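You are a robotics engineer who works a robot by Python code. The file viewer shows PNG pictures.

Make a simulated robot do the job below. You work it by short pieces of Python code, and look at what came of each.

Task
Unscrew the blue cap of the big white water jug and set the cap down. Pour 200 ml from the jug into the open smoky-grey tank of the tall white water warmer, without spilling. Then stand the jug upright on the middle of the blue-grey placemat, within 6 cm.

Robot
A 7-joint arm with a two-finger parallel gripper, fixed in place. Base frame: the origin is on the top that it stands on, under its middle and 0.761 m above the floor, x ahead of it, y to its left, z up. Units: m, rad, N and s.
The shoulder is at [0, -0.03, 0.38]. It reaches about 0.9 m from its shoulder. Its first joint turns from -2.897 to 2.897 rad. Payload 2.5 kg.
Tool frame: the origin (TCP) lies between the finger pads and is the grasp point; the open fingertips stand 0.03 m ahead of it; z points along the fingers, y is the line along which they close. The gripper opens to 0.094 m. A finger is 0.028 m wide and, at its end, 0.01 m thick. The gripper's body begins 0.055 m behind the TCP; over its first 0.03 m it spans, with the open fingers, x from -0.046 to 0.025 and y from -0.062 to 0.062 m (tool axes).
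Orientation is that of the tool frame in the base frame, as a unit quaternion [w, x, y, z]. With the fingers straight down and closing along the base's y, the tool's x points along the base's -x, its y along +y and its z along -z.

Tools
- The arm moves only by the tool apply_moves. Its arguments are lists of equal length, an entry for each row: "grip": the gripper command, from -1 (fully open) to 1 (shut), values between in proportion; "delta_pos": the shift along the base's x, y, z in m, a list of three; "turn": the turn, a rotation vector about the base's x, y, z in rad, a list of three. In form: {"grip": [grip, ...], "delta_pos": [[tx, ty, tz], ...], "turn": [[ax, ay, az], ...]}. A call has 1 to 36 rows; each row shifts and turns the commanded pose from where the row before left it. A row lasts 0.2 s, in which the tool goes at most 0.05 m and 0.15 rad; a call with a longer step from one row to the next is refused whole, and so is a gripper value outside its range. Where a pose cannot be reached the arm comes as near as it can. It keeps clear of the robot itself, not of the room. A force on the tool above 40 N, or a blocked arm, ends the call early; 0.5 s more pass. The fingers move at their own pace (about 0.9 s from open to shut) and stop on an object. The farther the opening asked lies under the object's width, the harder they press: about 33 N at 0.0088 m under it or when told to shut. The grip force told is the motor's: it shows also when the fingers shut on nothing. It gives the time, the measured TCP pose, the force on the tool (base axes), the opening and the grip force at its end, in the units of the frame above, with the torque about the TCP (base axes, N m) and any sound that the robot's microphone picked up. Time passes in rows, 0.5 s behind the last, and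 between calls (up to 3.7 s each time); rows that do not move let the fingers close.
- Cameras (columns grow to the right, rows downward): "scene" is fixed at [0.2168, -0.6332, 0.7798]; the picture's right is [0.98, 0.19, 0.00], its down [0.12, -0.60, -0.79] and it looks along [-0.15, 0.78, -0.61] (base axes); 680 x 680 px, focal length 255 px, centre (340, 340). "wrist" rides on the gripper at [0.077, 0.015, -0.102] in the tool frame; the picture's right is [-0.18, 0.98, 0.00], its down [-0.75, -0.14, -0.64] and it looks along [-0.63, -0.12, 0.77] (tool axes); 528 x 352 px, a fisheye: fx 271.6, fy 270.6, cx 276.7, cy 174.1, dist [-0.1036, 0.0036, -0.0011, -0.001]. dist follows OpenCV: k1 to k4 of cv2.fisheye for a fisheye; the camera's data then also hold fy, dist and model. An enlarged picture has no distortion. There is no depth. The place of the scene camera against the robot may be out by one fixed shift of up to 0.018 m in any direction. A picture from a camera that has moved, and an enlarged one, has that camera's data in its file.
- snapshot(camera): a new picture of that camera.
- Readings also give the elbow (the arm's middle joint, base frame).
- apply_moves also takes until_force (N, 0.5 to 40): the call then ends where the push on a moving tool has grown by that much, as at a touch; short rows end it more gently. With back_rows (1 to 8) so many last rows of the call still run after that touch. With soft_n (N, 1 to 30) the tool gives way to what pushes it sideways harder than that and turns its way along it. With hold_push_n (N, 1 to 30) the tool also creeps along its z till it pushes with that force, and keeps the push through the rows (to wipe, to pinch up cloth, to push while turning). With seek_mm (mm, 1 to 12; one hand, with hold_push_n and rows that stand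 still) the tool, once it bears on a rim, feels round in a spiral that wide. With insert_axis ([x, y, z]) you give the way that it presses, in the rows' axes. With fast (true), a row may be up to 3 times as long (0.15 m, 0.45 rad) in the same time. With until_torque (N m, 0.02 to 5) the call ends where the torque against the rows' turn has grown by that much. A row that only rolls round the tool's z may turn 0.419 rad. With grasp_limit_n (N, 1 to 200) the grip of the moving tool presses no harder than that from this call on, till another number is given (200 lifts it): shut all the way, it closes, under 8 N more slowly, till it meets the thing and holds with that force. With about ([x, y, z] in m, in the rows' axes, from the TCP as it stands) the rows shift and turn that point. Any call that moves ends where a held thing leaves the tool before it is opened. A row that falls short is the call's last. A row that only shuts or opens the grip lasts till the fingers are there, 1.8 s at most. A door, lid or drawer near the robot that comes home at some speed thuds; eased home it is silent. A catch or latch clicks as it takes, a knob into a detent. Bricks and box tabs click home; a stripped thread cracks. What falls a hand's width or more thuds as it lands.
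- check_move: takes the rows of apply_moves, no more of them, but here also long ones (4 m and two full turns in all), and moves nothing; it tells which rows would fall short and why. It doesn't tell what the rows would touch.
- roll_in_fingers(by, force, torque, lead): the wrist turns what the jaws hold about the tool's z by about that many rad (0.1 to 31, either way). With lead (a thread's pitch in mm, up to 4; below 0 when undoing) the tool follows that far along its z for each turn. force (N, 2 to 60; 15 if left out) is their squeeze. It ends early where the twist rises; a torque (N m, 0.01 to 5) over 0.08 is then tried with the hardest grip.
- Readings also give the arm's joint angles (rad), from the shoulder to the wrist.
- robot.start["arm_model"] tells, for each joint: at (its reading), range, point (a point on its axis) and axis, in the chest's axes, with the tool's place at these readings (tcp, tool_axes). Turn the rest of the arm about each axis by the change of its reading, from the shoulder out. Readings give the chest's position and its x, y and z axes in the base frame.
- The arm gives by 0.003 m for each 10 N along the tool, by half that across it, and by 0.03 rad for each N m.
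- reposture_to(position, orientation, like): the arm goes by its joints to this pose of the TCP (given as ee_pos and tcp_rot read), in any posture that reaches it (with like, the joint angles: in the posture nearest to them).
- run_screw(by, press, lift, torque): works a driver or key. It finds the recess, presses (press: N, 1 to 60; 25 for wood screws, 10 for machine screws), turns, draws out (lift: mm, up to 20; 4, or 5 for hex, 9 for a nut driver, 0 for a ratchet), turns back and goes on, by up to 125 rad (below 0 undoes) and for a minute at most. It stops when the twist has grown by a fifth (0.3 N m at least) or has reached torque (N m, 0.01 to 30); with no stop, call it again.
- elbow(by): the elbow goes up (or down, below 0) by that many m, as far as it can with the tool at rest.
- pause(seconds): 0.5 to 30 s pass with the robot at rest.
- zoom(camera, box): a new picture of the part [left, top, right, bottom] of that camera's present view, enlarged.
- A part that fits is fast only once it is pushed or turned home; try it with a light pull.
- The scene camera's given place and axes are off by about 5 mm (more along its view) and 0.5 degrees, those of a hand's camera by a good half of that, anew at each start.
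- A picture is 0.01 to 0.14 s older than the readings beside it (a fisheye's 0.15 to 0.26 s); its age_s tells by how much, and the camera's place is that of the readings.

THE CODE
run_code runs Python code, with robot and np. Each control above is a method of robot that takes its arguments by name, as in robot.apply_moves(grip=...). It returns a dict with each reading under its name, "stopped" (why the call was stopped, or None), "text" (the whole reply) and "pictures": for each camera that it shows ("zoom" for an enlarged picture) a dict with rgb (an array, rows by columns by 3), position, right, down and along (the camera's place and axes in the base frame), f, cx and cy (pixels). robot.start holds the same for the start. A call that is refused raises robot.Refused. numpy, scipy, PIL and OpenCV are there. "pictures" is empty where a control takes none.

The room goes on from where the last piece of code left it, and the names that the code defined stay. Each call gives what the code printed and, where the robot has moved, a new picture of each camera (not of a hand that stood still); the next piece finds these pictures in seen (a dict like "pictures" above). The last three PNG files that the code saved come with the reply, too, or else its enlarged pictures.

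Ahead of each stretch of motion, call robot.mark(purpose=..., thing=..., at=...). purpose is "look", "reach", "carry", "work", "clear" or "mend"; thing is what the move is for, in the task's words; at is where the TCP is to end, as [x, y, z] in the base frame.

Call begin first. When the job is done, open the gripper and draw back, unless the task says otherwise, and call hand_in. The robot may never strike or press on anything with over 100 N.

Request:
begin()

```text
The code runs in /workdir/runs/start0.
clock: 0.0
ee_pos: [0.3907, -0.0723, 0.642]
tcp_rot: [0.001, -0.001, 1.0, 0.0]
contact_force: [-0.2, 0.0, 0.3]
moment: [-0.03, 0.0, -0.04]
opening: 0.0938
grip_force: 0.0
joint angles: [0.099, 0.138, -0.01, 1.199, 0.002, 1.805, -0.108]
elbow: [0.0892, -0.0406, 0.7351]
chest position: [0.0008, -0.0005, 0.3807]
chest axes: [[1.0, -0.0004, 0.0], [0.0004, 1.0, 0.0], [0.0, 0.0, 1.0]]
at 0 s; pictures: scene, wrist
```

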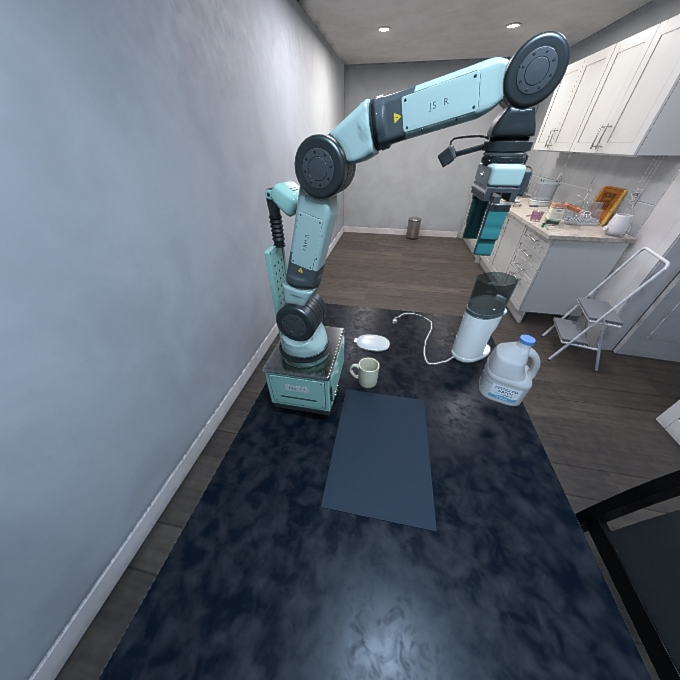

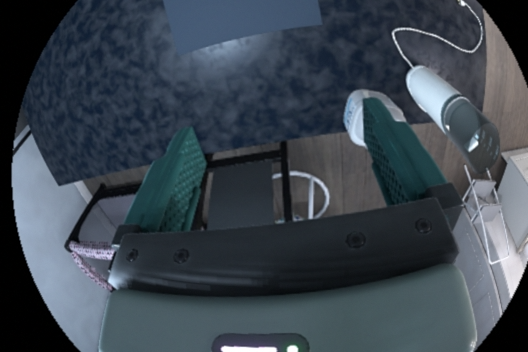

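```python
import pprint
from PIL import Image
s=robot.start
for k,v in s.items():
    if k!='pictures': print(k, v)
for c,p in s['pictures'].items():
    print(c,{k:(v if k!='rgb' else v.shape) for k,v in p.items()})
z1=robot.zoom(camera='scene',box=[440,255,560,415])
z2=robot.zoom(camera='scene',box=[470,320,560,410])
z3=robot.zoom(camera='scene',box=[300,300,460,540])
for z in (z1,z2,z3):
    print({k:(v if k!='rgb' else v.shape) for k,v in z['pictures']['zoom'].items()})
```

```text
stopped None
text clock: 0.0
ee_pos: [0.3907, -0.0723, 0.642]
tcp_rot: [0.001, -0.001, 1.0, 0.0]
contact_force: [-0.2, 0.0, 0.3]
moment: [-0.03, 0.0, -0.04]
opening: 0.0938
grip_force: 0.0
joint angles: [0.099, 0.138, -0.01, 1.199, 0.002, 1.805, -0.108]
elbow: [0.0892, -0.0406, 0.7351]
chest position: [0.0008, -0.0005, 0.3807]
chest axes: [[1.0, -0.0004, 0.0], [0.0004, 1.0, 0.0], [0.0, 0.0, 1.0]]
clock 0.0
ee_pos [0.3907, -0.0723, 0.642]
tcp_rot [0.001, -0.001, 1.0, 0.0]
contact_force [-0.2, 0.0, 0.3]
moment [-0.03, 0.0, -0.04]
opening 0.0938
grip_force 0.0
joint angles [0.099, 0.138, -0.01, 1.199, 0.002, 1.805, -0.108]
elbow [0.0892, -0.0406, 0.7351]
chest position [0.0008, -0.0005, 0.3807]
chest axes [[1.0, -0.0004, 0.0], [0.0004, 1.0, 0.0], [0.0, 0.0, 1.0]]
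arm_model {'at': [0.09948, 0.13788, -0.00977, 1.19922, 0.0014, 1.80432, -0.10856], 'range': [[-2.86234, 2.86234], [-1.46608, 2.05949], [-2.56563, 2.56563], [0.03491, 2.56563], [-2.86234, 2.86234], [-2.00713, 2.00713], [-3.00197, 3.00197]], 'point': [[0.0, -0.03, -0.11], [0.0, -0.03, 0.0], [0.015, -0.0315, 0.1087], [0.0867, -0.039, 0.3571], [0.1785, -0.049, 0.4174], [0.3918, -0.0723, 0.4685], [0.3918, -0.0723, 0.3985]], 'axis': [[0.0, 0.0, -1.0], [0.0994, 0.9951, 0.0], [0.1368, -0.0137, 0.9905], [0.109, 0.994, -0.0013], [0.9671, -0.1057, 0.2315], [0.1087, 0.9941, -0.0001], [0.0, -0.0001, -1.0]], 'slides': [False, False, False, False, False, False, False], 'tcp': [0.3918, -0.0723, 0.2635], 'tool_axes': [[-1.0, 0.0004, 0.0], [0.0004, 1.0, -0.0001], [0.0, -0.0001, -1.0]]}
scene {'position': array([ 0.2168, -0.6332,  0.7798]), 'right': array([0.9819, 0.1892, 0.    ]), 'down': array([ 0.1154, -0.5989, -0.7924]), 'along': array([-0.1499,  0.7781, -0.61  ]), 'f': 254.8, 'cx': 340.0, 'cy': 340.0, 'age_s': 0.045, 'rgb': (680, 680, 3)}
wrist {'position': array([ 0.3151, -0.0571,  0.7443]), 'right': array([ 1.84e-01,  9.83e-01, -1.00e-04]), 'down': array([ 0.7527, -0.1408,  0.6431]), 'along': array([ 0.6322, -0.1183, -0.7658]), 'f': 271.6, 'cx': 276.7, 'cy': 174.1, 'fy': 270.6, 'dist': array([-0.1036,  0.0036, -0.0011, -0.001 ]), 'model': 'fisheye', 'age_s': 0.242, 'rgb': (352, 528, 3)}
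{'position': array([ 0.2168, -0.6332,  0.7798]), 'right': array([0.9819, 0.1892, 0.    ]), 'down': array([ 0.1154, -0.5989, -0.7924]), 'along': array([-0.1499,  0.7781, -0.61  ]), 'f': 1083.1, 'cx': -340.0, 'cy': 361.2, 'age_s': 0.045, 'rgb': (680, 680, 3)}
{'position': array([ 0.2168, -0.6332,  0.7798]), 'right': array([0.9819, 0.1892, 0.    ]), 'down': array([ 0.1154, -0.5989, -0.7924]), 'along': array([-0.1499,  0.7781, -0.61  ]), 'f': 1925.5, 'cx': -982.2, 'cy': 151.1, 'age_s': 0.045, 'rgb': (680, 680, 3)}
{'position': array([ 0.2168, -0.6332,  0.7798]), 'right': array([0.9819, 0.1892, 0.    ]), 'down': array([ 0.1154, -0.5989, -0.7924]), 'along': array([-0.1499,  0.7781, -0.61  ]), 'f': 722.1, 'cx': 226.7, 'cy': 113.3, 'age_s': 0.045, 'rgb': (680, 680, 3)}
at 0 s; pictures: 002_zoom.png, 003_zoom.png, 004_zoom.png
```

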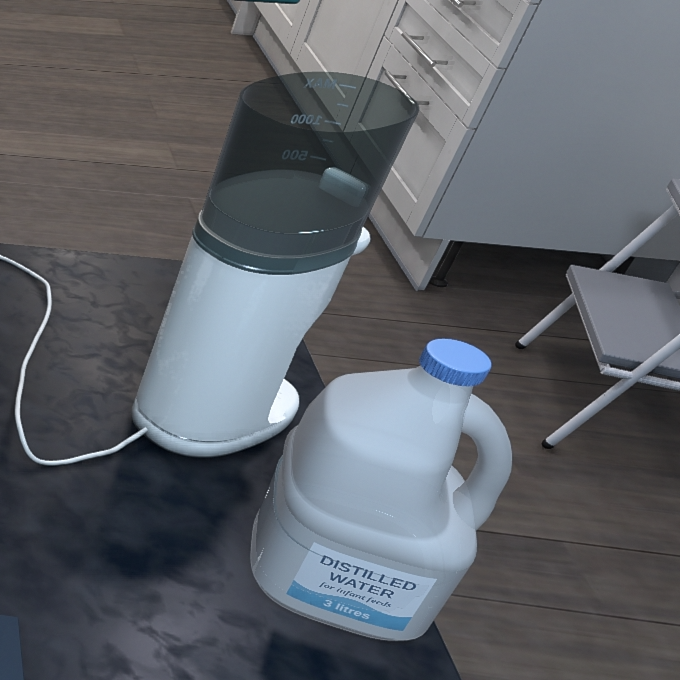

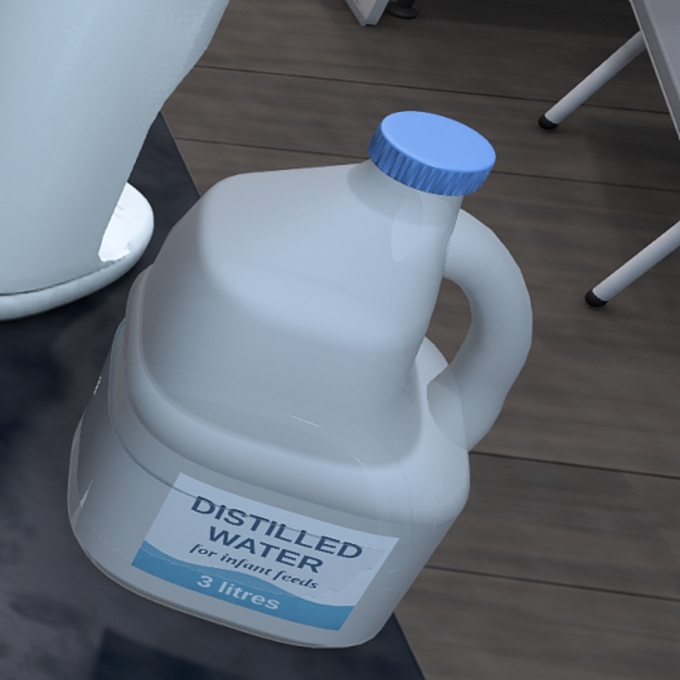

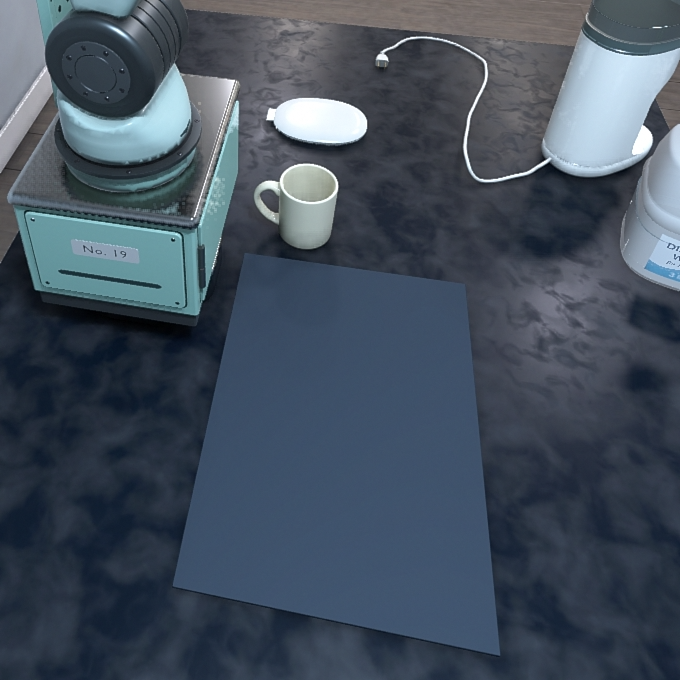

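```python
import cv2
from scipy.spatial.transform import Rotation as Rot
def ray(p,u,v):
    if p.get('model')=='fisheye':
        K=np.array([[p['f'],0,p['cx']],[0,p['fy'],p['cy']],[0,0,1.]])
        xd=(u-p['cx'])/p['f']; yd=(v-p['cy'])/p['fy']
        thd=np.hypot(xd,yd); th=thd; k=p['dist']
        for _ in range(30):
            th-= (th*(1+k[0]*th**2+k[1]*th**4+k[2]*th**6+k[3]*th**8)-thd)/(1+3*k[0]*th**2+5*k[1]*th**4+7*k[2]*th**6+9*k[3]*th**8)
        c=np.array([np.sin(th)*xd/thd,np.sin(th)*yd/thd,np.cos(th)])
    else:
        c=np.array([(u-p['cx'])/p['f'],(v-p['cy'])/p['f'],1.])
    d=c[0]*np.array(p['right'])+c[1]*np.array(p['down'])+c[2]*np.array(p['along'])
    return np.array(p['position']),d/np.linalg.norm(d)
def onz(p,u,v,z=0):
    o,d=ray(p,u,v); return o+d*(z-o[2])/d[2]
def proj(p,X):
    X=np.atleast_2d(X)-np.array(p['position'])
    c=np.stack([X@np.array(p['right']),X@np.array(p['down']),X@np.array(p['along'])],1)
    if p.get('model')=='fisheye':
        r=np.hypot(c[:,0],c[:,1]); th=np.arctan2(r,c[:,2]); k=p['dist']
        thd=th*(1+k[0]*th**2+k[1]*th**4+k[2]*th**6+k[3]*th**8)
        return np.stack([p['cx']+p['f']*thd*c[:,0]/r,p['cy']+p['fy']*thd*c[:,1]/r],1)
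    return np.stack([p['cx']+p['f']*c[:,0]/c[:,2],p['cy']+p['f']*c[:,1]/c[:,2]],1)
def tri(*obs):
    A=np.zeros((3,3));b=np.zeros(3);R=[]
    for p,u,v in obs:
        o,d=ray(p,u,v);M=np.eye(3)-np.outer(d,d);A+=M;b+=M@o;R.append((o,M))
    X=np.linalg.solve(A,b)
    return X,[round(float(np.linalg.norm(M@(X-o))),4) for o,M in R]
np.set_printoptions(precision=4,suppress=True,linewidth=150)
Z1,Z2,Z3=[z['pictures']['zoom'] for z in (z1,z2,z3)]
mat=[onz(Z3,*uv,0.002) for uv in [(245,254),(466,284),(500,655),(174,585)]]
print(np.array(mat),np.mean(mat,0))
print('jug base',[onz(Z2,*uv) for uv in [(75,540),(110,590),(320,647),(370,640)]])
for z in (0.22,0.24,0.26,0.28):
    print('cap',z,onz(Z2,437,141,z),onz(Z2,381,128,z),onz(Z2,495,156,z))
for z in (0.3,0.32,0.34,0.36):
    print('tank',z,onz(Z1,330,105,z),onz(Z1,240,95,z),onz(Z1,420,110,z))
print('warmer base',[onz(Z1,*uv) for uv in [(133,420),(200,457),(298,410)]])
print('mug',onz(Z3,305,235))
print('table edge',onz(Z1,305,340),onz(Z1,460,678))
w=robot.zoom(camera='wrist',box=[330,50,510,200])
W0=w['pictures']['zoom']; print({k:(v if k!='rgb' else v.shape) for k,v in W0.items()})
```

```text
[[ 0.1125  0.0447  0.002 ]
 [ 0.4146  0.0489  0.002 ]
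 [ 0.4159 -0.3746  0.002 ]
 [ 0.116  -0.3759  0.002 ]] [ 0.2647 -0.1642  0.002 ]
jug base [array([0.6345, 0.1375, 0.    ]), array([0.6442, 0.1055, 0.    ]), array([0.7378, 0.087 , 0.    ]), array([ 0.7637,  0.0963, -0.    ])]
cap 0.22 [0.7464 0.2175 0.22  ] [0.7238 0.2237 0.22  ] [0.769  0.2099 0.22  ]
cap 0.24 [0.7275 0.1871 0.24  ] [0.7057 0.1931 0.24  ] [0.7493 0.1798 0.24  ]
cap 0.26 [0.7086 0.1567 0.26  ] [0.6876 0.1625 0.26  ] [0.7295 0.1496 0.26  ]
cap 0.28 [0.6897 0.1263 0.28  ] [0.6695 0.1319 0.28  ] [0.7098 0.1195 0.28  ]
tank 0.3 [0.7053 0.544  0.3   ] [0.6184 0.553  0.3   ] [0.7935 0.5485 0.3   ]
tank 0.32 [0.6849 0.495  0.32  ] [0.6016 0.5036 0.32  ] [0.7695 0.4993 0.32  ]
tank 0.34 [0.6645 0.4459 0.34  ] [0.5849 0.4541 0.34  ] [0.7454 0.45   0.34  ]
tank 0.36 [0.6442 0.3968 0.36  ] [0.5682 0.4047 0.36  ] [0.7214 0.4007 0.36  ]
warmer base [array([0.5573, 0.3558, 0.    ]), array([0.6179, 0.3064, 0.    ]), array([0.7406, 0.4085, 0.    ])]
mug [0.1917 0.0985 0.    ]
table edge [0.7842 0.5506 0.    ] [0.7811 0.0548 0.    ]
{'position': array([ 0.3151, -0.0571,  0.7443]), 'right': array([ 0.184 ,  0.983 , -0.0001]), 'down': array([ 0.7527, -0.1408,  0.6431]), 'along': array([ 0.6322, -0.1183, -0.7658]), 'f': 328.2, 'cx': -65.9, 'cy': 396.7, 'age_s': 0.242, 'rgb': (528, 528, 3)}
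at 0 s; pictures: 005_zoom.png
```

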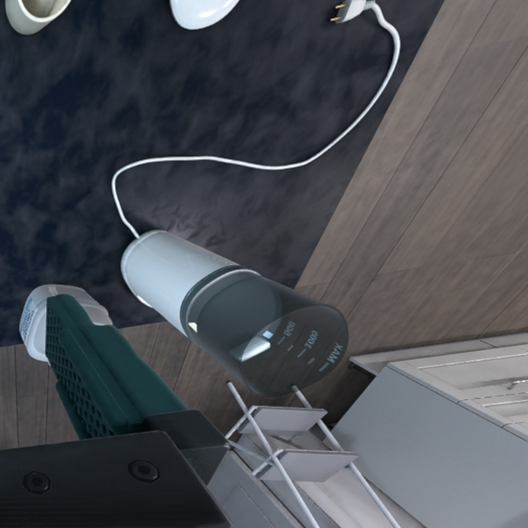

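```python
print(tri((Z1,330,105),(W0,293,352)))
print('cord entry',tri((Z1,147,430),(W0,138,237)))
print('plug',tri((Z3,382,60),(W0,352,10)))
a=robot.zoom(camera='scene',box=[460,265,525,330])
b=robot.zoom(camera='wrist',box=[420,80,510,175])
c=robot.zoom(camera='scene',box=[490,328,550,388])
ZT=a['pictures']['zoom'];WT=b['pictures']['zoom'];ZC=c['pictures']['zoom']
```

```text
(array([0.6328, 0.368 , 0.3721]), [0.0007, 0.0007])
cord entry (array([0.5669, 0.3211, 0.0168]), [0.0044, 0.0044])
plug (array([0.2979, 0.574 , 0.0066]), [0.0074, 0.0074])
at 0 s; pictures: 006_zoom.png, 007_zoom.png, 008_zoom.png
```

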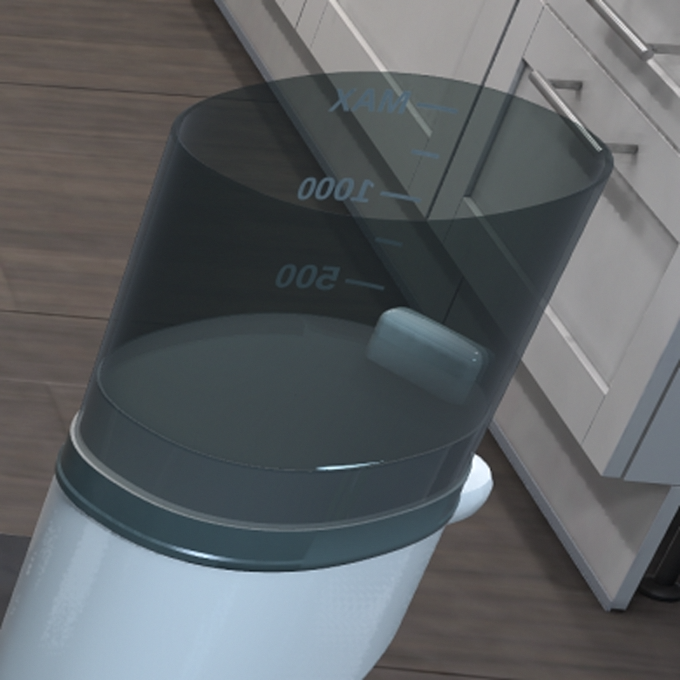

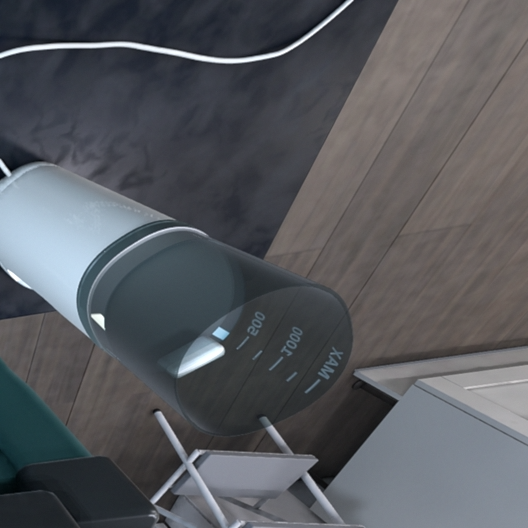

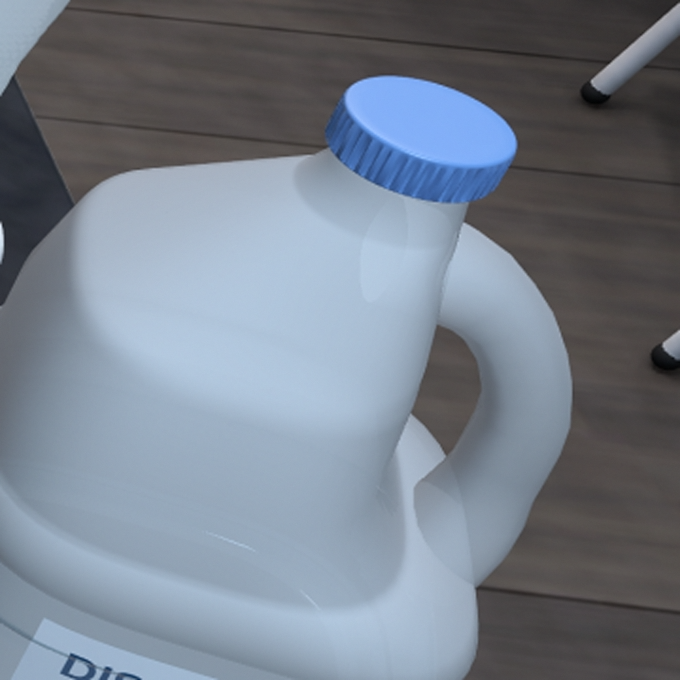

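```python
AM=robot.start['arm_model']; CH=np.array([0.0008,-0.0005,0.3807])
Q0=np.array(AM['at']); PTS=np.array(AM['point']); AX=np.array(AM['axis']); AX/=np.linalg.norm(AX,axis=1)[:,None]; RNG=np.array(AM['range'])
def fk(q,full=False):
    R=np.eye(3);t=np.zeros(3);ps=[];ax=[]
    for i in range(7):
        p=R@PTS[i]+t;a=R@AX[i];ps.append(p+CH);ax.append(a)
        Ri=Rot.from_rotvec(a*(q[i]-Q0[i])).as_matrix()
        R=Ri@R;t=Ri@(t-p)+p
    P=R@np.array(AM['tcp'])+t+CH; RR=R@np.array(AM['tool_axes']).T
    return (P,RR,np.array(ps),np.array(ax)) if full else (P,RR)
def ik(P,R,q,it=100):
    q=np.array(q,float)
    for _ in range(it):
        p,r,ps,ax=fk(q,True)
        e=np.r_[P-p,Rot.from_matrix(R@r.T).as_rotvec()*0.3]
        if np.linalg.norm(e)<1e-5: break
        J=np.vstack([np.cross(ax,p-ps).T,ax.T*0.3])
        dq=J.T@np.linalg.solve(J@J.T+1e-4*np.eye(6),e)
        q=np.clip(q+dq*min(1,0.2/np.abs(dq).max()),RNG[:,0],RNG[:,1])
    return q,np.linalg.norm(e)
def q2R(q): return Rot.from_quat([q[1],q[2],q[3],q[0]]).as_matrix()
def R2q(R):
    q=Rot.from_matrix(R).as_quat(); return [q[3],q[0],q[1],q[2]]
def Rz(a): return Rot.from_rotvec([0,0,np.radians(a)]).as_matrix()
def Ry(a): return Rot.from_rotvec([0,np.radians(a),0]).as_matrix()
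def Rx(a): return Rot.from_rotvec([np.radians(a),0,0]).as_matrix()
RD=np.diag([-1.,1,-1])
def ori(az,tilt,roll=0): return Rz(az)@Ry(-tilt)@RD@Rz(roll)
CMD={'p':np.array(s['ee_pos']),'R':q2R(s['tcp_rot']),'g':-1.}
LAST=s
def rows_from(poses,grips,p0=None,R0=None):
    p=CMD['p'] if p0 is None else p0; R=CMD['R'] if R0 is None else R0
    dp=[];tr=[]
    for P,RR in poses:
        dp.append([float(x) for x in P-p]);tr.append([float(x) for x in Rot.from_matrix(RR@R.T).as_rotvec()]);p,R=P,RR
    if np.isscalar(grips): grips=[grips]*len(poses)
    return dict(grip=[float(g) for g in grips],delta_pos=dp,turn=tr)
def ease(n):
    t=np.arange(1,n+1)/n; return t-np.sin(2*np.pi*t)/(2*np.pi)*0.8
def line(P,R,n,p0=None,R0=None,via=None,lin=False):
    p0=CMD['p'] if p0 is None else p0; R0=CMD['R'] if R0 is None else R0
    rv=Rot.from_matrix(R@R0.T).as_rotvec(); P=np.array(P,float); out=[]
    for u in (np.arange(1,n+1)/n if lin else ease(n)):
        if via is None: pp=p0+(P-p0)*u
        else:
            c=[p0]+[np.array(v,float) for v in via]+[P]
            while len(c)>1: c=[a+(b-a)*u for a,b in zip(c[:-1],c[1:])]
            pp=c[0]
        out.append((pp,Rot.from_rotvec(rv*u).as_matrix()@R0))
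    return out
def stats(r): print('rows',len(r['grip']),'max step',np.linalg.norm(r['delta_pos'],axis=1).max().round(4),'max turn',np.linalg.norm(r['turn'],axis=1).max().round(3))
def go(poses,grips,**kw):
    global LAST
    r=rows_from(poses,grips); stats(r)
    LAST=robot.apply_moves(**r,**kw); print(LAST['text'])
    CMD['g']=r['grip'][-1]
    if LAST['stopped'] is None: CMD['p'],CMD['R']=poses[-1]
    else: CMD['p'],CMD['R']=np.array(LAST['ee_pos']),q2R(LAST['tcp_rot'])
    print('pos err',np.array(LAST['ee_pos'])-poses[-1][0],'rot err',Rot.from_matrix(q2R(LAST['tcp_rot'])@poses[-1][1].T).as_rotvec())
    return LAST
for tilt in (0,15,30):
    r=rows_from([(np.array([0.706,0.158,0.27]),ori(15,tilt))],-1)
    print(tilt,robot.check_move(**r)['text'],ik(np.array([0.706,0.158,0.27]),ori(15,tilt),Q0))
```

```text
0 would fall short: row 1 (row 1: the arm is stretched; short by 0.08 m and 0.035 rad; no clear posture reaches the last pose from here; it does with the tool turned by [0.14, -0.506, 0.0] rad about the base axes) (array([-0.2518,  1.3499,  0.1026,  0.1948, -0.0998,  1.5558,  0.0104]), np.float64(0.03778791806443842))
15 every row is in reach (array([-0.2321,  1.1701,  0.1067,  0.5825, -0.1083,  1.13  ,  0.0324]), np.float64(3.400594335684361e-06))
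30 every row is in reach (array([-0.2193,  0.9613,  0.086 ,  1.0769, -0.1169,  0.5833,  0.0683]), np.float64(3.3638805917718885e-06))
at 0 s; pictures: scene, wrist
```

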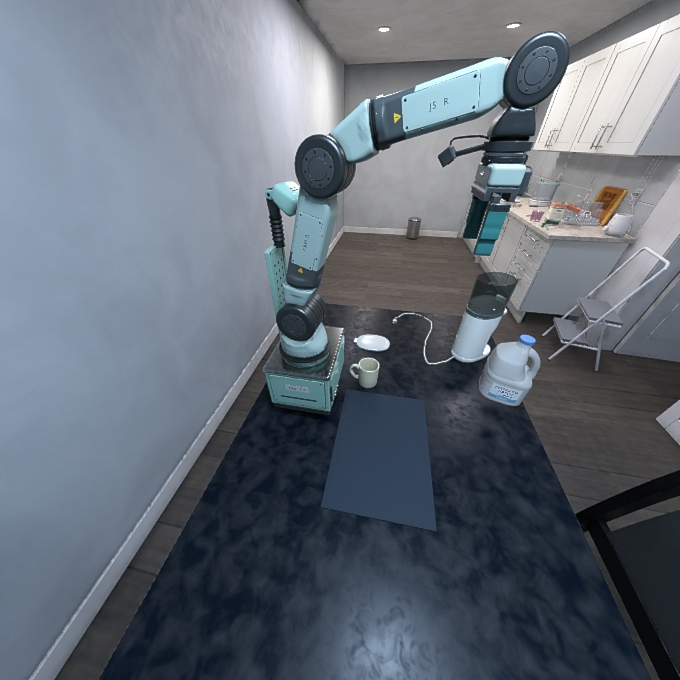

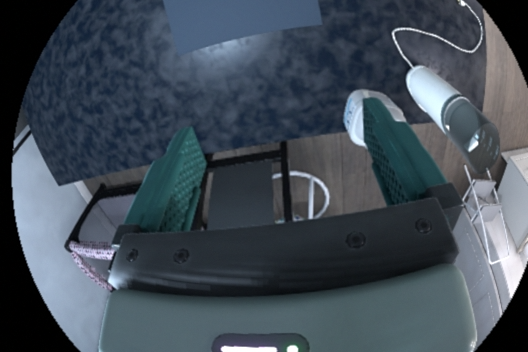

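```python
g=robot.zoom(camera='scene',box=[425,120,565,260])
ZG=g['pictures']['zoom']; Image.fromarray(ZG['rgb']).save('grip.png')
robot.mark(purpose='reach',thing='big white water jug',at=[0.70,0.155,0.27])
r=go(line([0.585,0.122,0.45],ori(15,17),11),-1)
S1=robot.snapshot(camera='wrist')['pictures']['wrist']
```

```text
rows 11 max step 0.0545 max turn 0.064
Traceback (most recent call last):
  File "code5", line 4, in <module>
    r=go(line([0.585,0.122,0.45],ori(15,17),11),-1)
  File "code4", line 55, in go
    LAST=robot.apply_moves(**r,**kw); print(LAST['text'])
Refused: row 5 steps farther than a row can; nothing moved
at 0 s; pictures: scene, wrist, grip.png
```

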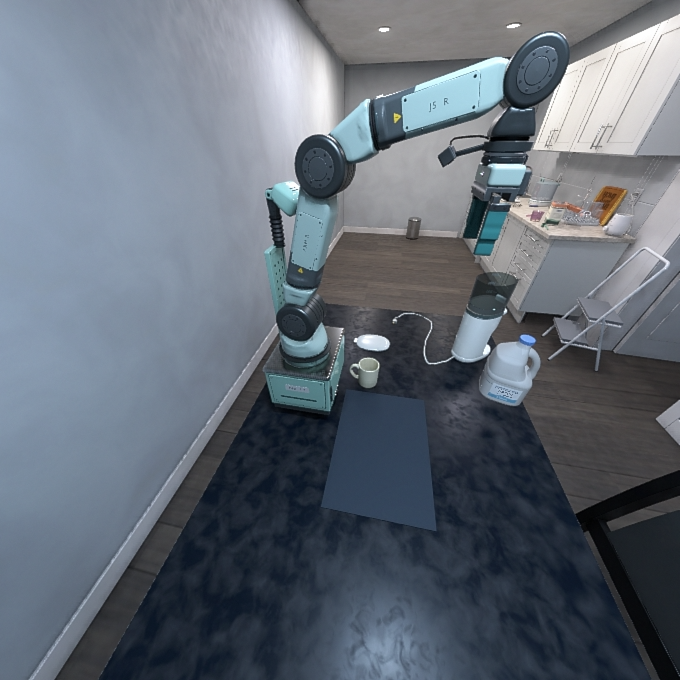

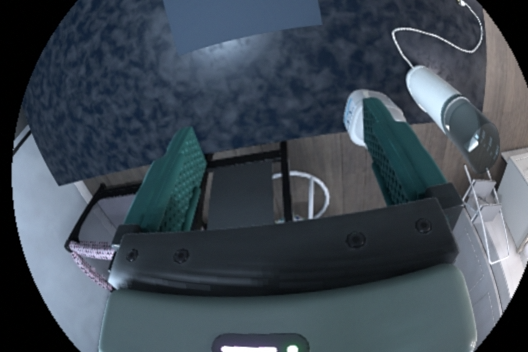

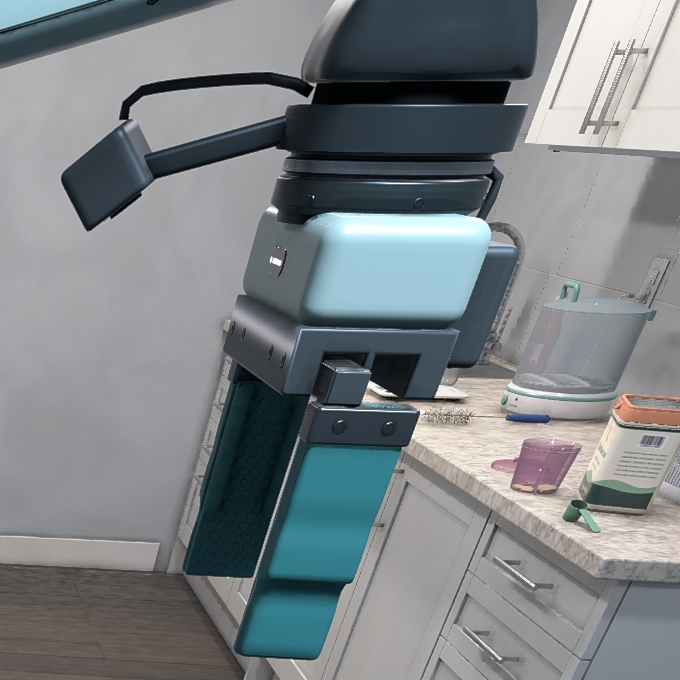

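```python
robot.mark(purpose='reach',thing='big white water jug',at=[0.70,0.155,0.27])
r=go(line([0.585,0.122,0.45],ori(15,17),13),-1)
S1=robot.snapshot(camera='wrist')['pictures']['wrist']
```

```text
rows 13 max step 0.0462 max turn 0.054
clock: 3.1
ee_pos: [0.5861, 0.1224, 0.4515]
tcp_rot: [0.146, -0.128, 0.981, 0.021]
contact_force: [0.3, -0.6, 0.5]
moment: [0.01, -0.03, 0.0]
opening: 0.0938
grip_force: 0.0
joint angles: [-0.178, 0.545, 0.124, 1.225, -0.073, 1.082, 0.042]
elbow: [0.2173, 0.012, 0.6728]
joints allow a turn about the tool's z of: [3.316, -3.491]
chest position: [0.0008, -0.0005, 0.3807]
chest axes: [[1.0, 0.0, 0.0], [0.0, 1.0, 0.0], [0.0, 0.0, 1.0]]
pos err [0.0011 0.0004 0.0015] rot err [ 0.0035  0.0017 -0.0017]
at 3 s; pictures: scene, wrist
```

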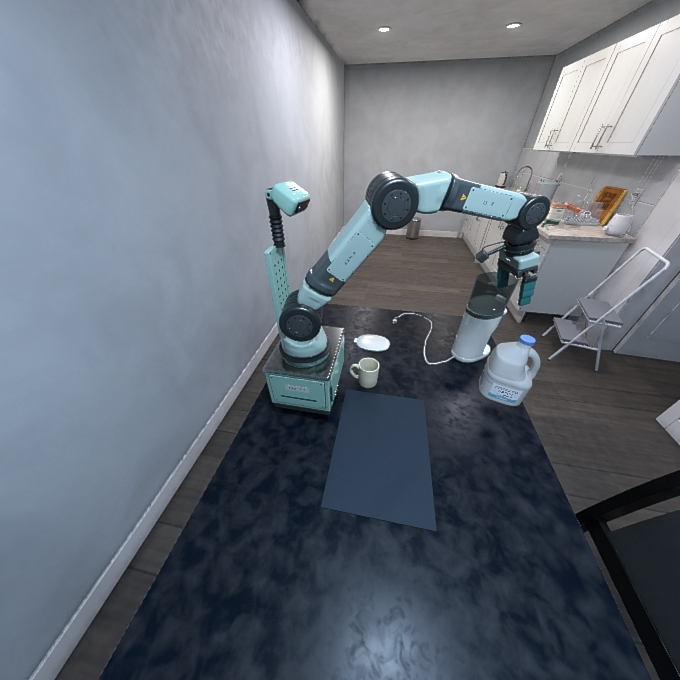

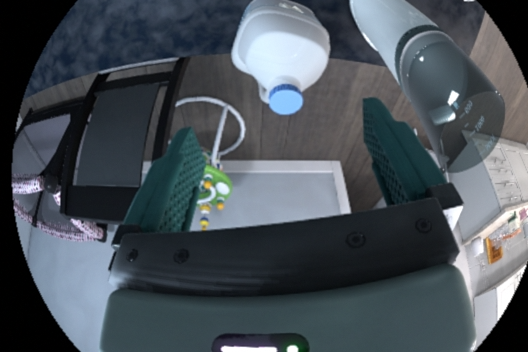

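```python
WJ=robot.zoom(camera='wrist',box=[215,0,345,130])['pictures']['zoom']
WT2=robot.zoom(camera='wrist',box=[380,10,528,185])['pictures']['zoom']
ZJ=robot.zoom(camera='scene',box=[460,320,560,420])['pictures']['zoom']
for p in (WJ,WT2,ZJ): print({k:(v if k!='rgb' else v.shape) for k,v in p.items()})
```

```text
{'position': array([0.4838, 0.1076, 0.5273]), 'right': array([-0.081,  0.995,  0.058]), 'down': array([ 0.5539, -0.0035,  0.8326]), 'along': array([ 0.8286,  0.0996, -0.5508]), 'f': 787.9, 'cx': 250.5, 'cy': 657.5, 'age_s': 0.222, 'rgb': (528, 528, 3)}
{'position': array([0.4838, 0.1076, 0.5273]), 'right': array([-0.081,  0.995,  0.058]), 'down': array([ 0.5539, -0.0035,  0.8326]), 'along': array([ 0.8286,  0.0996, -0.5508]), 'f': 237.9, 'cx': 17.5, 'cy': 510.1, 'age_s': 0.222, 'rgb': (528, 528, 3)}
{'position': array([ 0.2168, -0.6332,  0.7798]), 'right': array([0.9819, 0.1892, 0.    ]), 'down': array([ 0.1154, -0.5989, -0.7924]), 'along': array([-0.1499,  0.7781, -0.61  ]), 'f': 1733.0, 'cx': -816.0, 'cy': 136.0, 'age_s': 0.024, 'rgb': (680, 680, 3)}
at 3 s; pictures: 019_zoom.png, 020_zoom.png, 021_zoom.png
```

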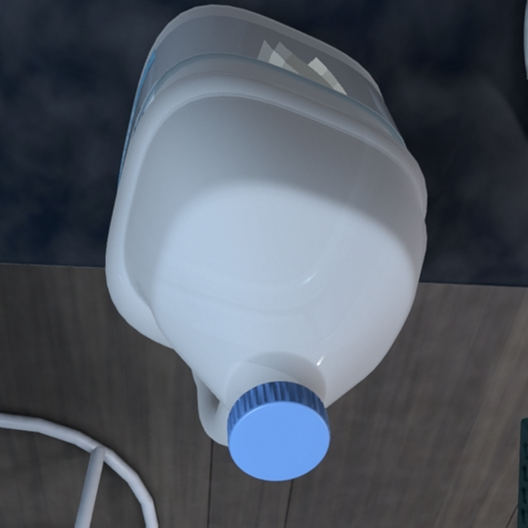

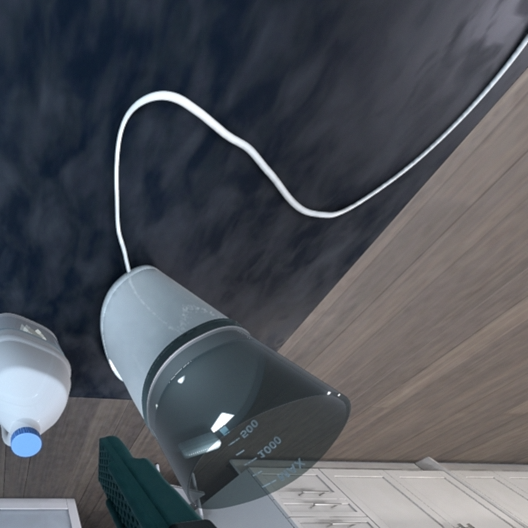

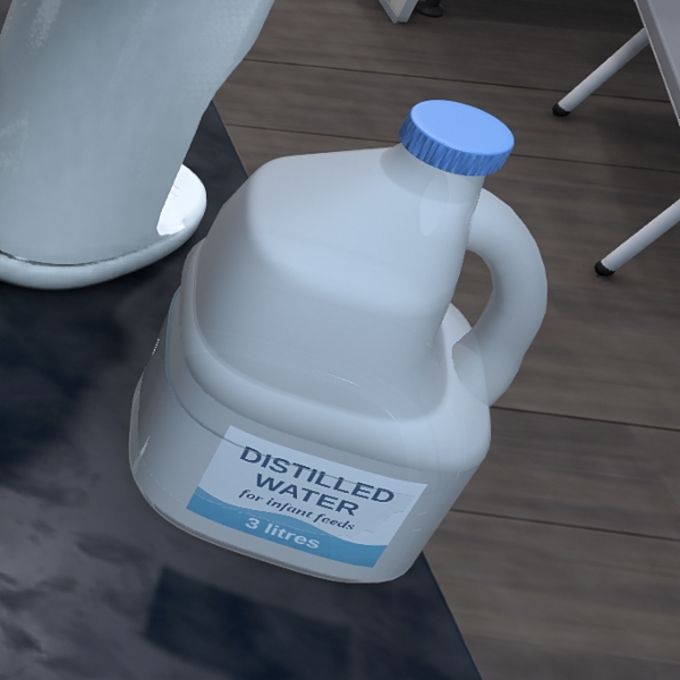

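```python
X,e=tri((WJ,279.5,441),(ZC,431,123)); print('cap top',X,e)
z=X[2]
print('cap dia wrist',np.linalg.norm(onz(WJ,229,441,z)-onz(WJ,330,441,z)))
print('cord',tri((Z1,147,430),(WT2,130,272),(W0,138,237)))
print('tank',tri((ZT,393,146),(WT2,272,451),(WT,264,361)))
print('jug bottom wrist',[onz(WJ,*uv,0.006) for uv in [(160,35),(205,5),(260,17),(330,45),(370,80)]])
print('table edge wrist',onz(WJ,0,263),onz(WJ,527,286))
# label corners
for uv in [(188,510),(374,566),(230,425),(427,484)]:
    print(uv,[onz(ZJ,*uv,zz) for zz in (0.015,0.025,0.07,0.08,0.09)])
C=X.copy()
def onplane(p,u,v,P0,n):
    o,d=ray(p,u,v); return o+d*((P0-o)@n)/(d@n)
for az in (-8,-12,-16):
    h=np.array([np.cos(np.radians(az)),np.sin(np.radians(az)),0]); n=np.cross([0,0,1],h)
    print('az',az)
    for name,pts in dict(outer=[(465,222),(520,260),(560,325),(572,400),(560,460),(527,520),(480,585)],inner=[(440,323),(468,340),(482,385),(472,425),(447,457)],cap=[(328,140),(515,172)],neck=[(325,152),(465,205)]).items():
        print(name,[(round(float((onplane(ZC,*uv,C,n)-C)@h),4),round(float(onplane(ZC,*uv,C,n)[2]),4)) for uv in pts])
```

```text
cap top [0.7098 0.1541 0.2626] [0.0025, 0.0025]
cap dia wrist 0.04389926702630771
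cord (array([0.5702, 0.325 , 0.0125]), [0.006, 0.003, 0.0032])
tank (array([0.6248, 0.3637, 0.376 ]), [0.0041, 0.0079, 0.0039])
jug bottom wrist [array([0.6555, 0.1025, 0.006 ]), array([0.6408, 0.1265, 0.006 ]), array([0.6441, 0.1562, 0.006 ]), array([0.6543, 0.1962, 0.006 ]), array([0.6694, 0.2221, 0.006 ])]
table edge wrist [ 0.7923 -0.0074  0.    ] [0.7917 0.3649 0.    ]
(188, 510) [array([0.6514, 0.1095, 0.015 ]), array([0.6458, 0.0998, 0.025 ]), array([0.6202, 0.0561, 0.07  ]), array([0.6145, 0.0464, 0.08  ]), array([0.6088, 0.0367, 0.09  ])]
(374, 566) [array([0.7411, 0.0868, 0.015 ]), array([0.7343, 0.0774, 0.025 ]), array([0.7034, 0.0351, 0.07  ]), array([0.6965, 0.0257, 0.08  ]), array([0.6897, 0.0162, 0.09  ])]
(230, 425) [array([0.6929, 0.1834, 0.015 ]), array([0.6867, 0.1727, 0.025 ]), array([0.6587, 0.1247, 0.07  ]), array([0.6524, 0.114 , 0.08  ]), array([0.6462, 0.1033, 0.09  ])]
(427, 484) [array([0.7911, 0.1559, 0.015 ]), array([0.7836, 0.1456, 0.025 ]), array([0.7498, 0.0991, 0.07  ]), array([0.7423, 0.0888, 0.08  ]), array([0.7348, 0.0785, 0.09  ])]
az -8
outer [(0.0199, 0.2287), (0.0385, 0.2189), (0.0576, 0.1983), (0.0719, 0.1716), (0.0784, 0.1481), (0.08, 0.1222), (0.079, 0.0922)]
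inner [(0.0284, 0.1908), (0.0377, 0.1865), (0.0479, 0.1707), (0.0515, 0.1548), (0.0503, 0.1406)]
cap [(-0.0244, 0.2489), (0.0247, 0.2492)]
neck [(-0.0235, 0.2445), (0.0175, 0.2347)]
az -12
outer [(0.0193, 0.2296), (0.0373, 0.2206), (0.0557, 0.2009), (0.0695, 0.1751), (0.0758, 0.152), (0.0773, 0.1264), (0.0763, 0.0965)]
inner [(0.0275, 0.1921), (0.0366, 0.1882), (0.0464, 0.173), (0.0499, 0.1574), (0.0487, 0.1431)]
cap [(-0.0237, 0.2478), (0.024, 0.2502)]
neck [(-0.0229, 0.2435), (0.017, 0.2355)]
az -16
outer [(0.0189, 0.2305), (0.0363, 0.2222), (0.0542, 0.2034), (0.0675, 0.1783), (0.0736, 0.1557), (0.0751, 0.1303), (0.0742, 0.1006)]
inner [(0.0269, 0.1934), (0.0356, 0.1899), (0.0452, 0.1752), (0.0486, 0.1598), (0.0474, 0.1456)]
cap [(-0.0232, 0.2468), (0.0234, 0.2512)]
neck [(-0.0224, 0.2425), (0.0166, 0.2362)]
at 3 s; pictures: none, as the robot has not moved
```

```python
def gcmd(w): return float(np.clip(1-2*w/0.094,-1,1))
Rg=ori(14,25); rad=np.array([np.cos(np.radians(14)),np.sin(np.radians(14)),0])
Pg=np.array([C[0],C[1],0.270])-0.007*rad
Ppre=Pg-0.06*Rg[:,2]
robot.mark(purpose='reach',thing='big white water jug',at=[float(x) for x in Pg])
n=8
r=go(line(Ppre,Rg,n,via=[Ppre-0.05*Rg[:,2]]),np.linspace(-1,gcmd(0.072),n))
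WC=robot.zoom(camera='wrist',box=[215,40,365,190])['pictures']['zoom']
ZH=robot.zoom(camera='scene',box=[485,280,565,360])['pictures']['zoom']
```

```text
rows 8 max step 0.0369 max turn 0.03
clock: 5.0
ee_pos: [0.6805, 0.1475, 0.3257]
tcp_rot: [0.213, -0.117, 0.97, 0.028]
contact_force: [-0.1, 1.3, 0.2]
moment: [0.01, 0.01, 0.02]
opening: 0.0723
grip_force: 0.1
joint angles: [-0.209, 0.853, 0.094, 1.082, -0.105, 0.777, 0.073]
elbow: [0.2938, 0.0336, 0.5922]
joints allow a turn about the tool's z of: [3.491, -3.491]
chest position: [0.0008, -0.0005, 0.3807]
chest axes: [[1.0, 0.0, 0.0], [0.0, 1.0, 0.0], [0.0, 0.0, 1.0]]
pos err [0.0021 0.0012 0.0013] rot err [ 0.0035  0.0044 -0.0033]
at 5 s; pictures: scene, wrist, 023_zoom.png, 024_zoom.png
```

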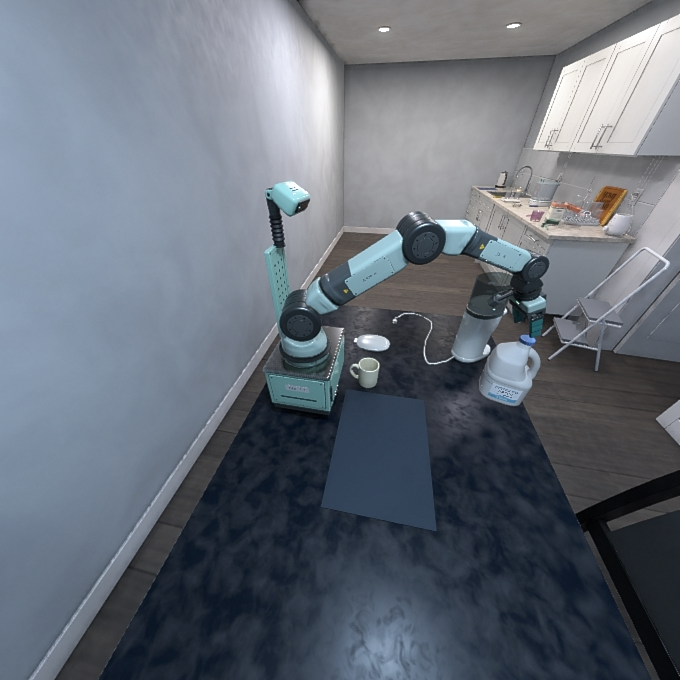

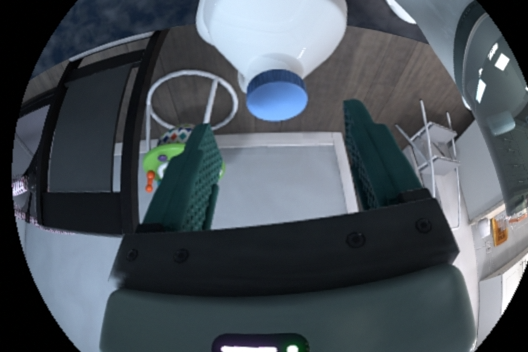

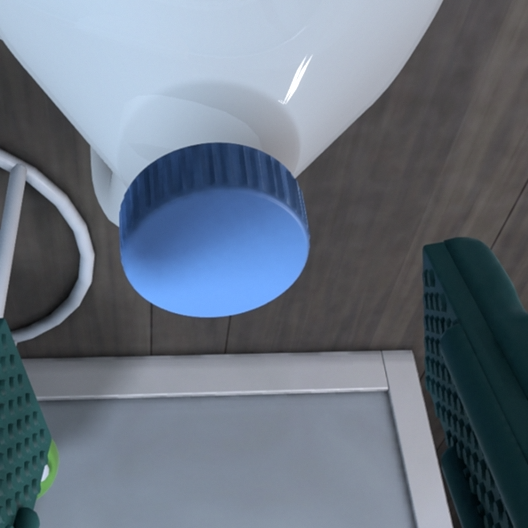

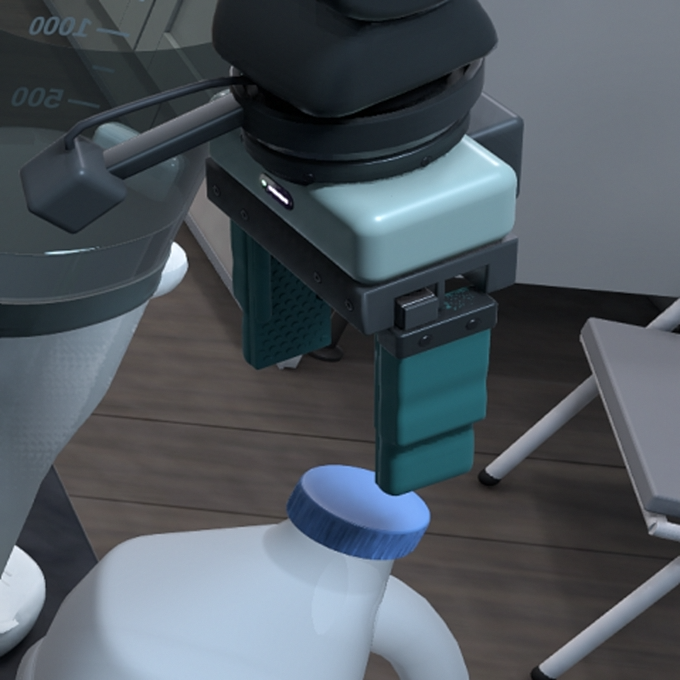

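```python
def tcp(r=None):
    r=LAST if r is None else r
    return np.array(r['ee_pos']),q2R(r['tcp_rot'])
P,R=tcp(); w=LAST['opening']/2
def T(v): return P+R@np.array(v)
print('scene pred near finger outer corners',proj(ZH,[T([0.014,-w-0.01,0.03]),T([-0.014,-w-0.01,0.03])]),'obs (390,497),(474,472)')
print('scene pred far finger inner corners',proj(ZH,[T([0.014,w,0.03]),T([-0.014,w,0.03])]),'obs (255,370),(333,347)')
print('wrist pred right finger inner corners',proj(WC,[T([0.014,w,0.03]),T([-0.014,w,0.03]),T([0.014,w+0.01,0.03])]),'obs (423,246),(426,385),(470,238)')
print('wrist pred left',proj(seen['wrist'],[T([0.014,-w,0.03]),T([0.014,w,0.03])]))
print(tri((WJ,279.5,441),(WC,215,253)))
print(tri((ZC,431,123),(WC,215,253)))
for z in (0.255,0.26,0.265): print(z,onz(WC,215,254,z),np.linalg.norm(onz(WC,121,255,z)-onz(WC,310,240,z)))
wf=robot.zoom(camera='wrist',box=[170,70,400,230])['pictures']['zoom']
print(proj(wf,[T([0.014,-w,0.03]),T([-0.014,-w,0.03]),T([0.014,w,0.03]),T([-0.014,w,0.03])]))
```

```text
scene pred near finger outer corners [[408.6183 510.5415]
 [490.7974 483.0531]] obs (390,497),(474,472)
scene pred far finger inner corners [[274.84   384.0482]
 [349.8348 357.728 ]] obs (255,370),(333,347)
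wrist pred right finger inner corners [[412.5716 242.617 ]
 [416.3855 377.9085]
 [471.8998 232.3807]] obs (423,246),(426,385),(470,238)
wrist pred left [[211.7647 120.6968]
 [339.989   99.6919]]
(array([0.7289, 0.1572, 0.2443]), [0.0003, 0.0003])
(array([0.708 , 0.1538, 0.2618]), [0.0006, 0.0006])
0.255 [0.717  0.1551 0.255 ] 0.04487790685178525
0.26 [0.7113 0.1542 0.26  ] 0.04316631620145019
0.265 [0.7056 0.1534 0.265 ] 0.04145472555111516
[[109.107  215.212 ]
 [139.6357 294.3492]
 [371.4484 169.9486]
 [373.9445 258.493 ]]
at 5 s; pictures: 026_zoom.png
```

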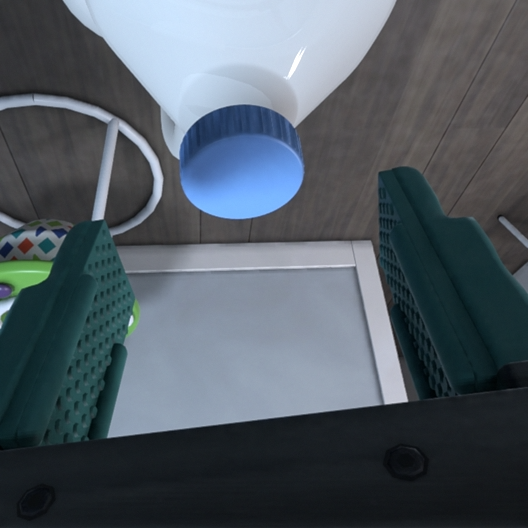

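```python
from scipy.optimize import least_squares
obsS=[(ZH,T([0.014,-w-0.01,0.03]),(390,497)),(ZH,T([-0.014,-w-0.01,0.03]),(474,472)),(ZH,T([0.014,w,0.03]),(255,370)),(ZH,T([-0.014,w,0.03]),(333,347))]
P0_,R0_=tcp(s); w0=0.0469
obsS+=[(ZG,P0_+R0_@np.array([0.014,-w0-0.01,0.03]),(238,656)),(ZG,P0_+R0_@np.array([-0.014,-w0-0.01,0.03]),(320,660)),(ZG,P0_+R0_@np.array([0.014,w0,0.03]),(189,576))]
def corr(p,x):
    q=dict(p); q['position']=np.array(p['position'])+x[:3]; Rr=Rot.from_rotvec(x[3:6]).as_matrix()
    for k in ('right','down','along'): q[k]=Rr@np.array(p[k])
    return q
def res(x):
    o=[]
    for p,X,uv in obsS: o+=list((proj(corr(p,x),X)[0]-uv)/p['f']*1000)
    return np.r_[o,x[:3]/0.01,x[3:]/0.008]
sol=least_squares(res,np.zeros(6)); XS=sol.x; print(XS,sol.fun)
cs=lambda p:corr(p,XS)
print(tri((cs(ZC),431,123),(WC,215,254)),tri((cs(ZC),431,123),(WJ,279.5,441)))
print('tank',tri((cs(ZT),393,146),(WT2,272,451),(WT,264,361)))
print('cord',tri((cs(Z1),147,430),(WT2,130,272),(W0,138,237)))
print('table edge',onz(cs(Z1),305,340),onz(cs(Z1),460,678))
```

```text
[ 0.0052  0.0001 -0.0067 -0.0013 -0.0067  0.0005] [-0.0108  0.4385 -0.8232 -0.5844  1.2752  0.7951 -0.0755 -0.6174  1.4948 -0.3789 -0.7761  0.5898 -0.9914 -0.2281  0.524   0.0095 -0.6654 -0.1604
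 -0.8343  0.0681]
(array([0.7167, 0.1551, 0.2556]), [0.0003, 0.0003]) (array([0.7177, 0.1554, 0.2561]), [0.0008, 0.0008])
tank (array([0.6353, 0.378 , 0.3654]), [0.0068, 0.0102, 0.0034])
cord (array([0.5752, 0.328 , 0.0046]), [0.0001, 0.0008, 0.0008])
table edge [0.7908 0.5434 0.    ] [0.7884 0.0509 0.    ]
at 5 s; pictures: none, as the robot has not moved
```

```python
C=np.array([0.717,0.1552,0.2558])
Pg=np.array([C[0],C[1],0.2645])-0.007*rad-np.array([0.002,0.001,0.001])
robot.mark(purpose='reach',thing='big white water jug',at=[float(x) for x in Pg])
ps=line(Pg,Rg,6)
g0=CMD['g']
r=go(ps+[ps[-1]],[g0,g0,g0,gcmd(0.066),gcmd(0.062),gcmd(0.058),1])
ZH2=robot.zoom(camera='scene',box=[490,305,570,385])['pictures']['zoom']
```

```text
rows 7 max step 0.0188 max turn 0.0
clock: 7.4
ee_pos: [0.7089, 0.1525, 0.2658]
tcp_rot: [0.214, -0.117, 0.969, 0.027]
contact_force: [-1.3, 1.9, -0.5]
moment: [-0.02, -0.01, -0.04]
opening: 0.0427
grip_force: 33.1
joint angles: [-0.215, 1.025, 0.089, 0.932, -0.108, 0.754, 0.066]
elbow: [0.3231, 0.0423, 0.539]
joints allow a turn about the tool's z of: [3.316, -3.491]
chest position: [0.0008, -0.0005, 0.3807]
chest axes: [[1.0, 0.0, 0.0], [0.0, 1.0, 0.0], [0.0, 0.0, 1.0]]
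pos err [ 0.0007 -0.      0.0023] rot err [ 0.0019  0.0018 -0.0035]
at 7 s; pictures: scene, wrist, 028_zoom.png
```

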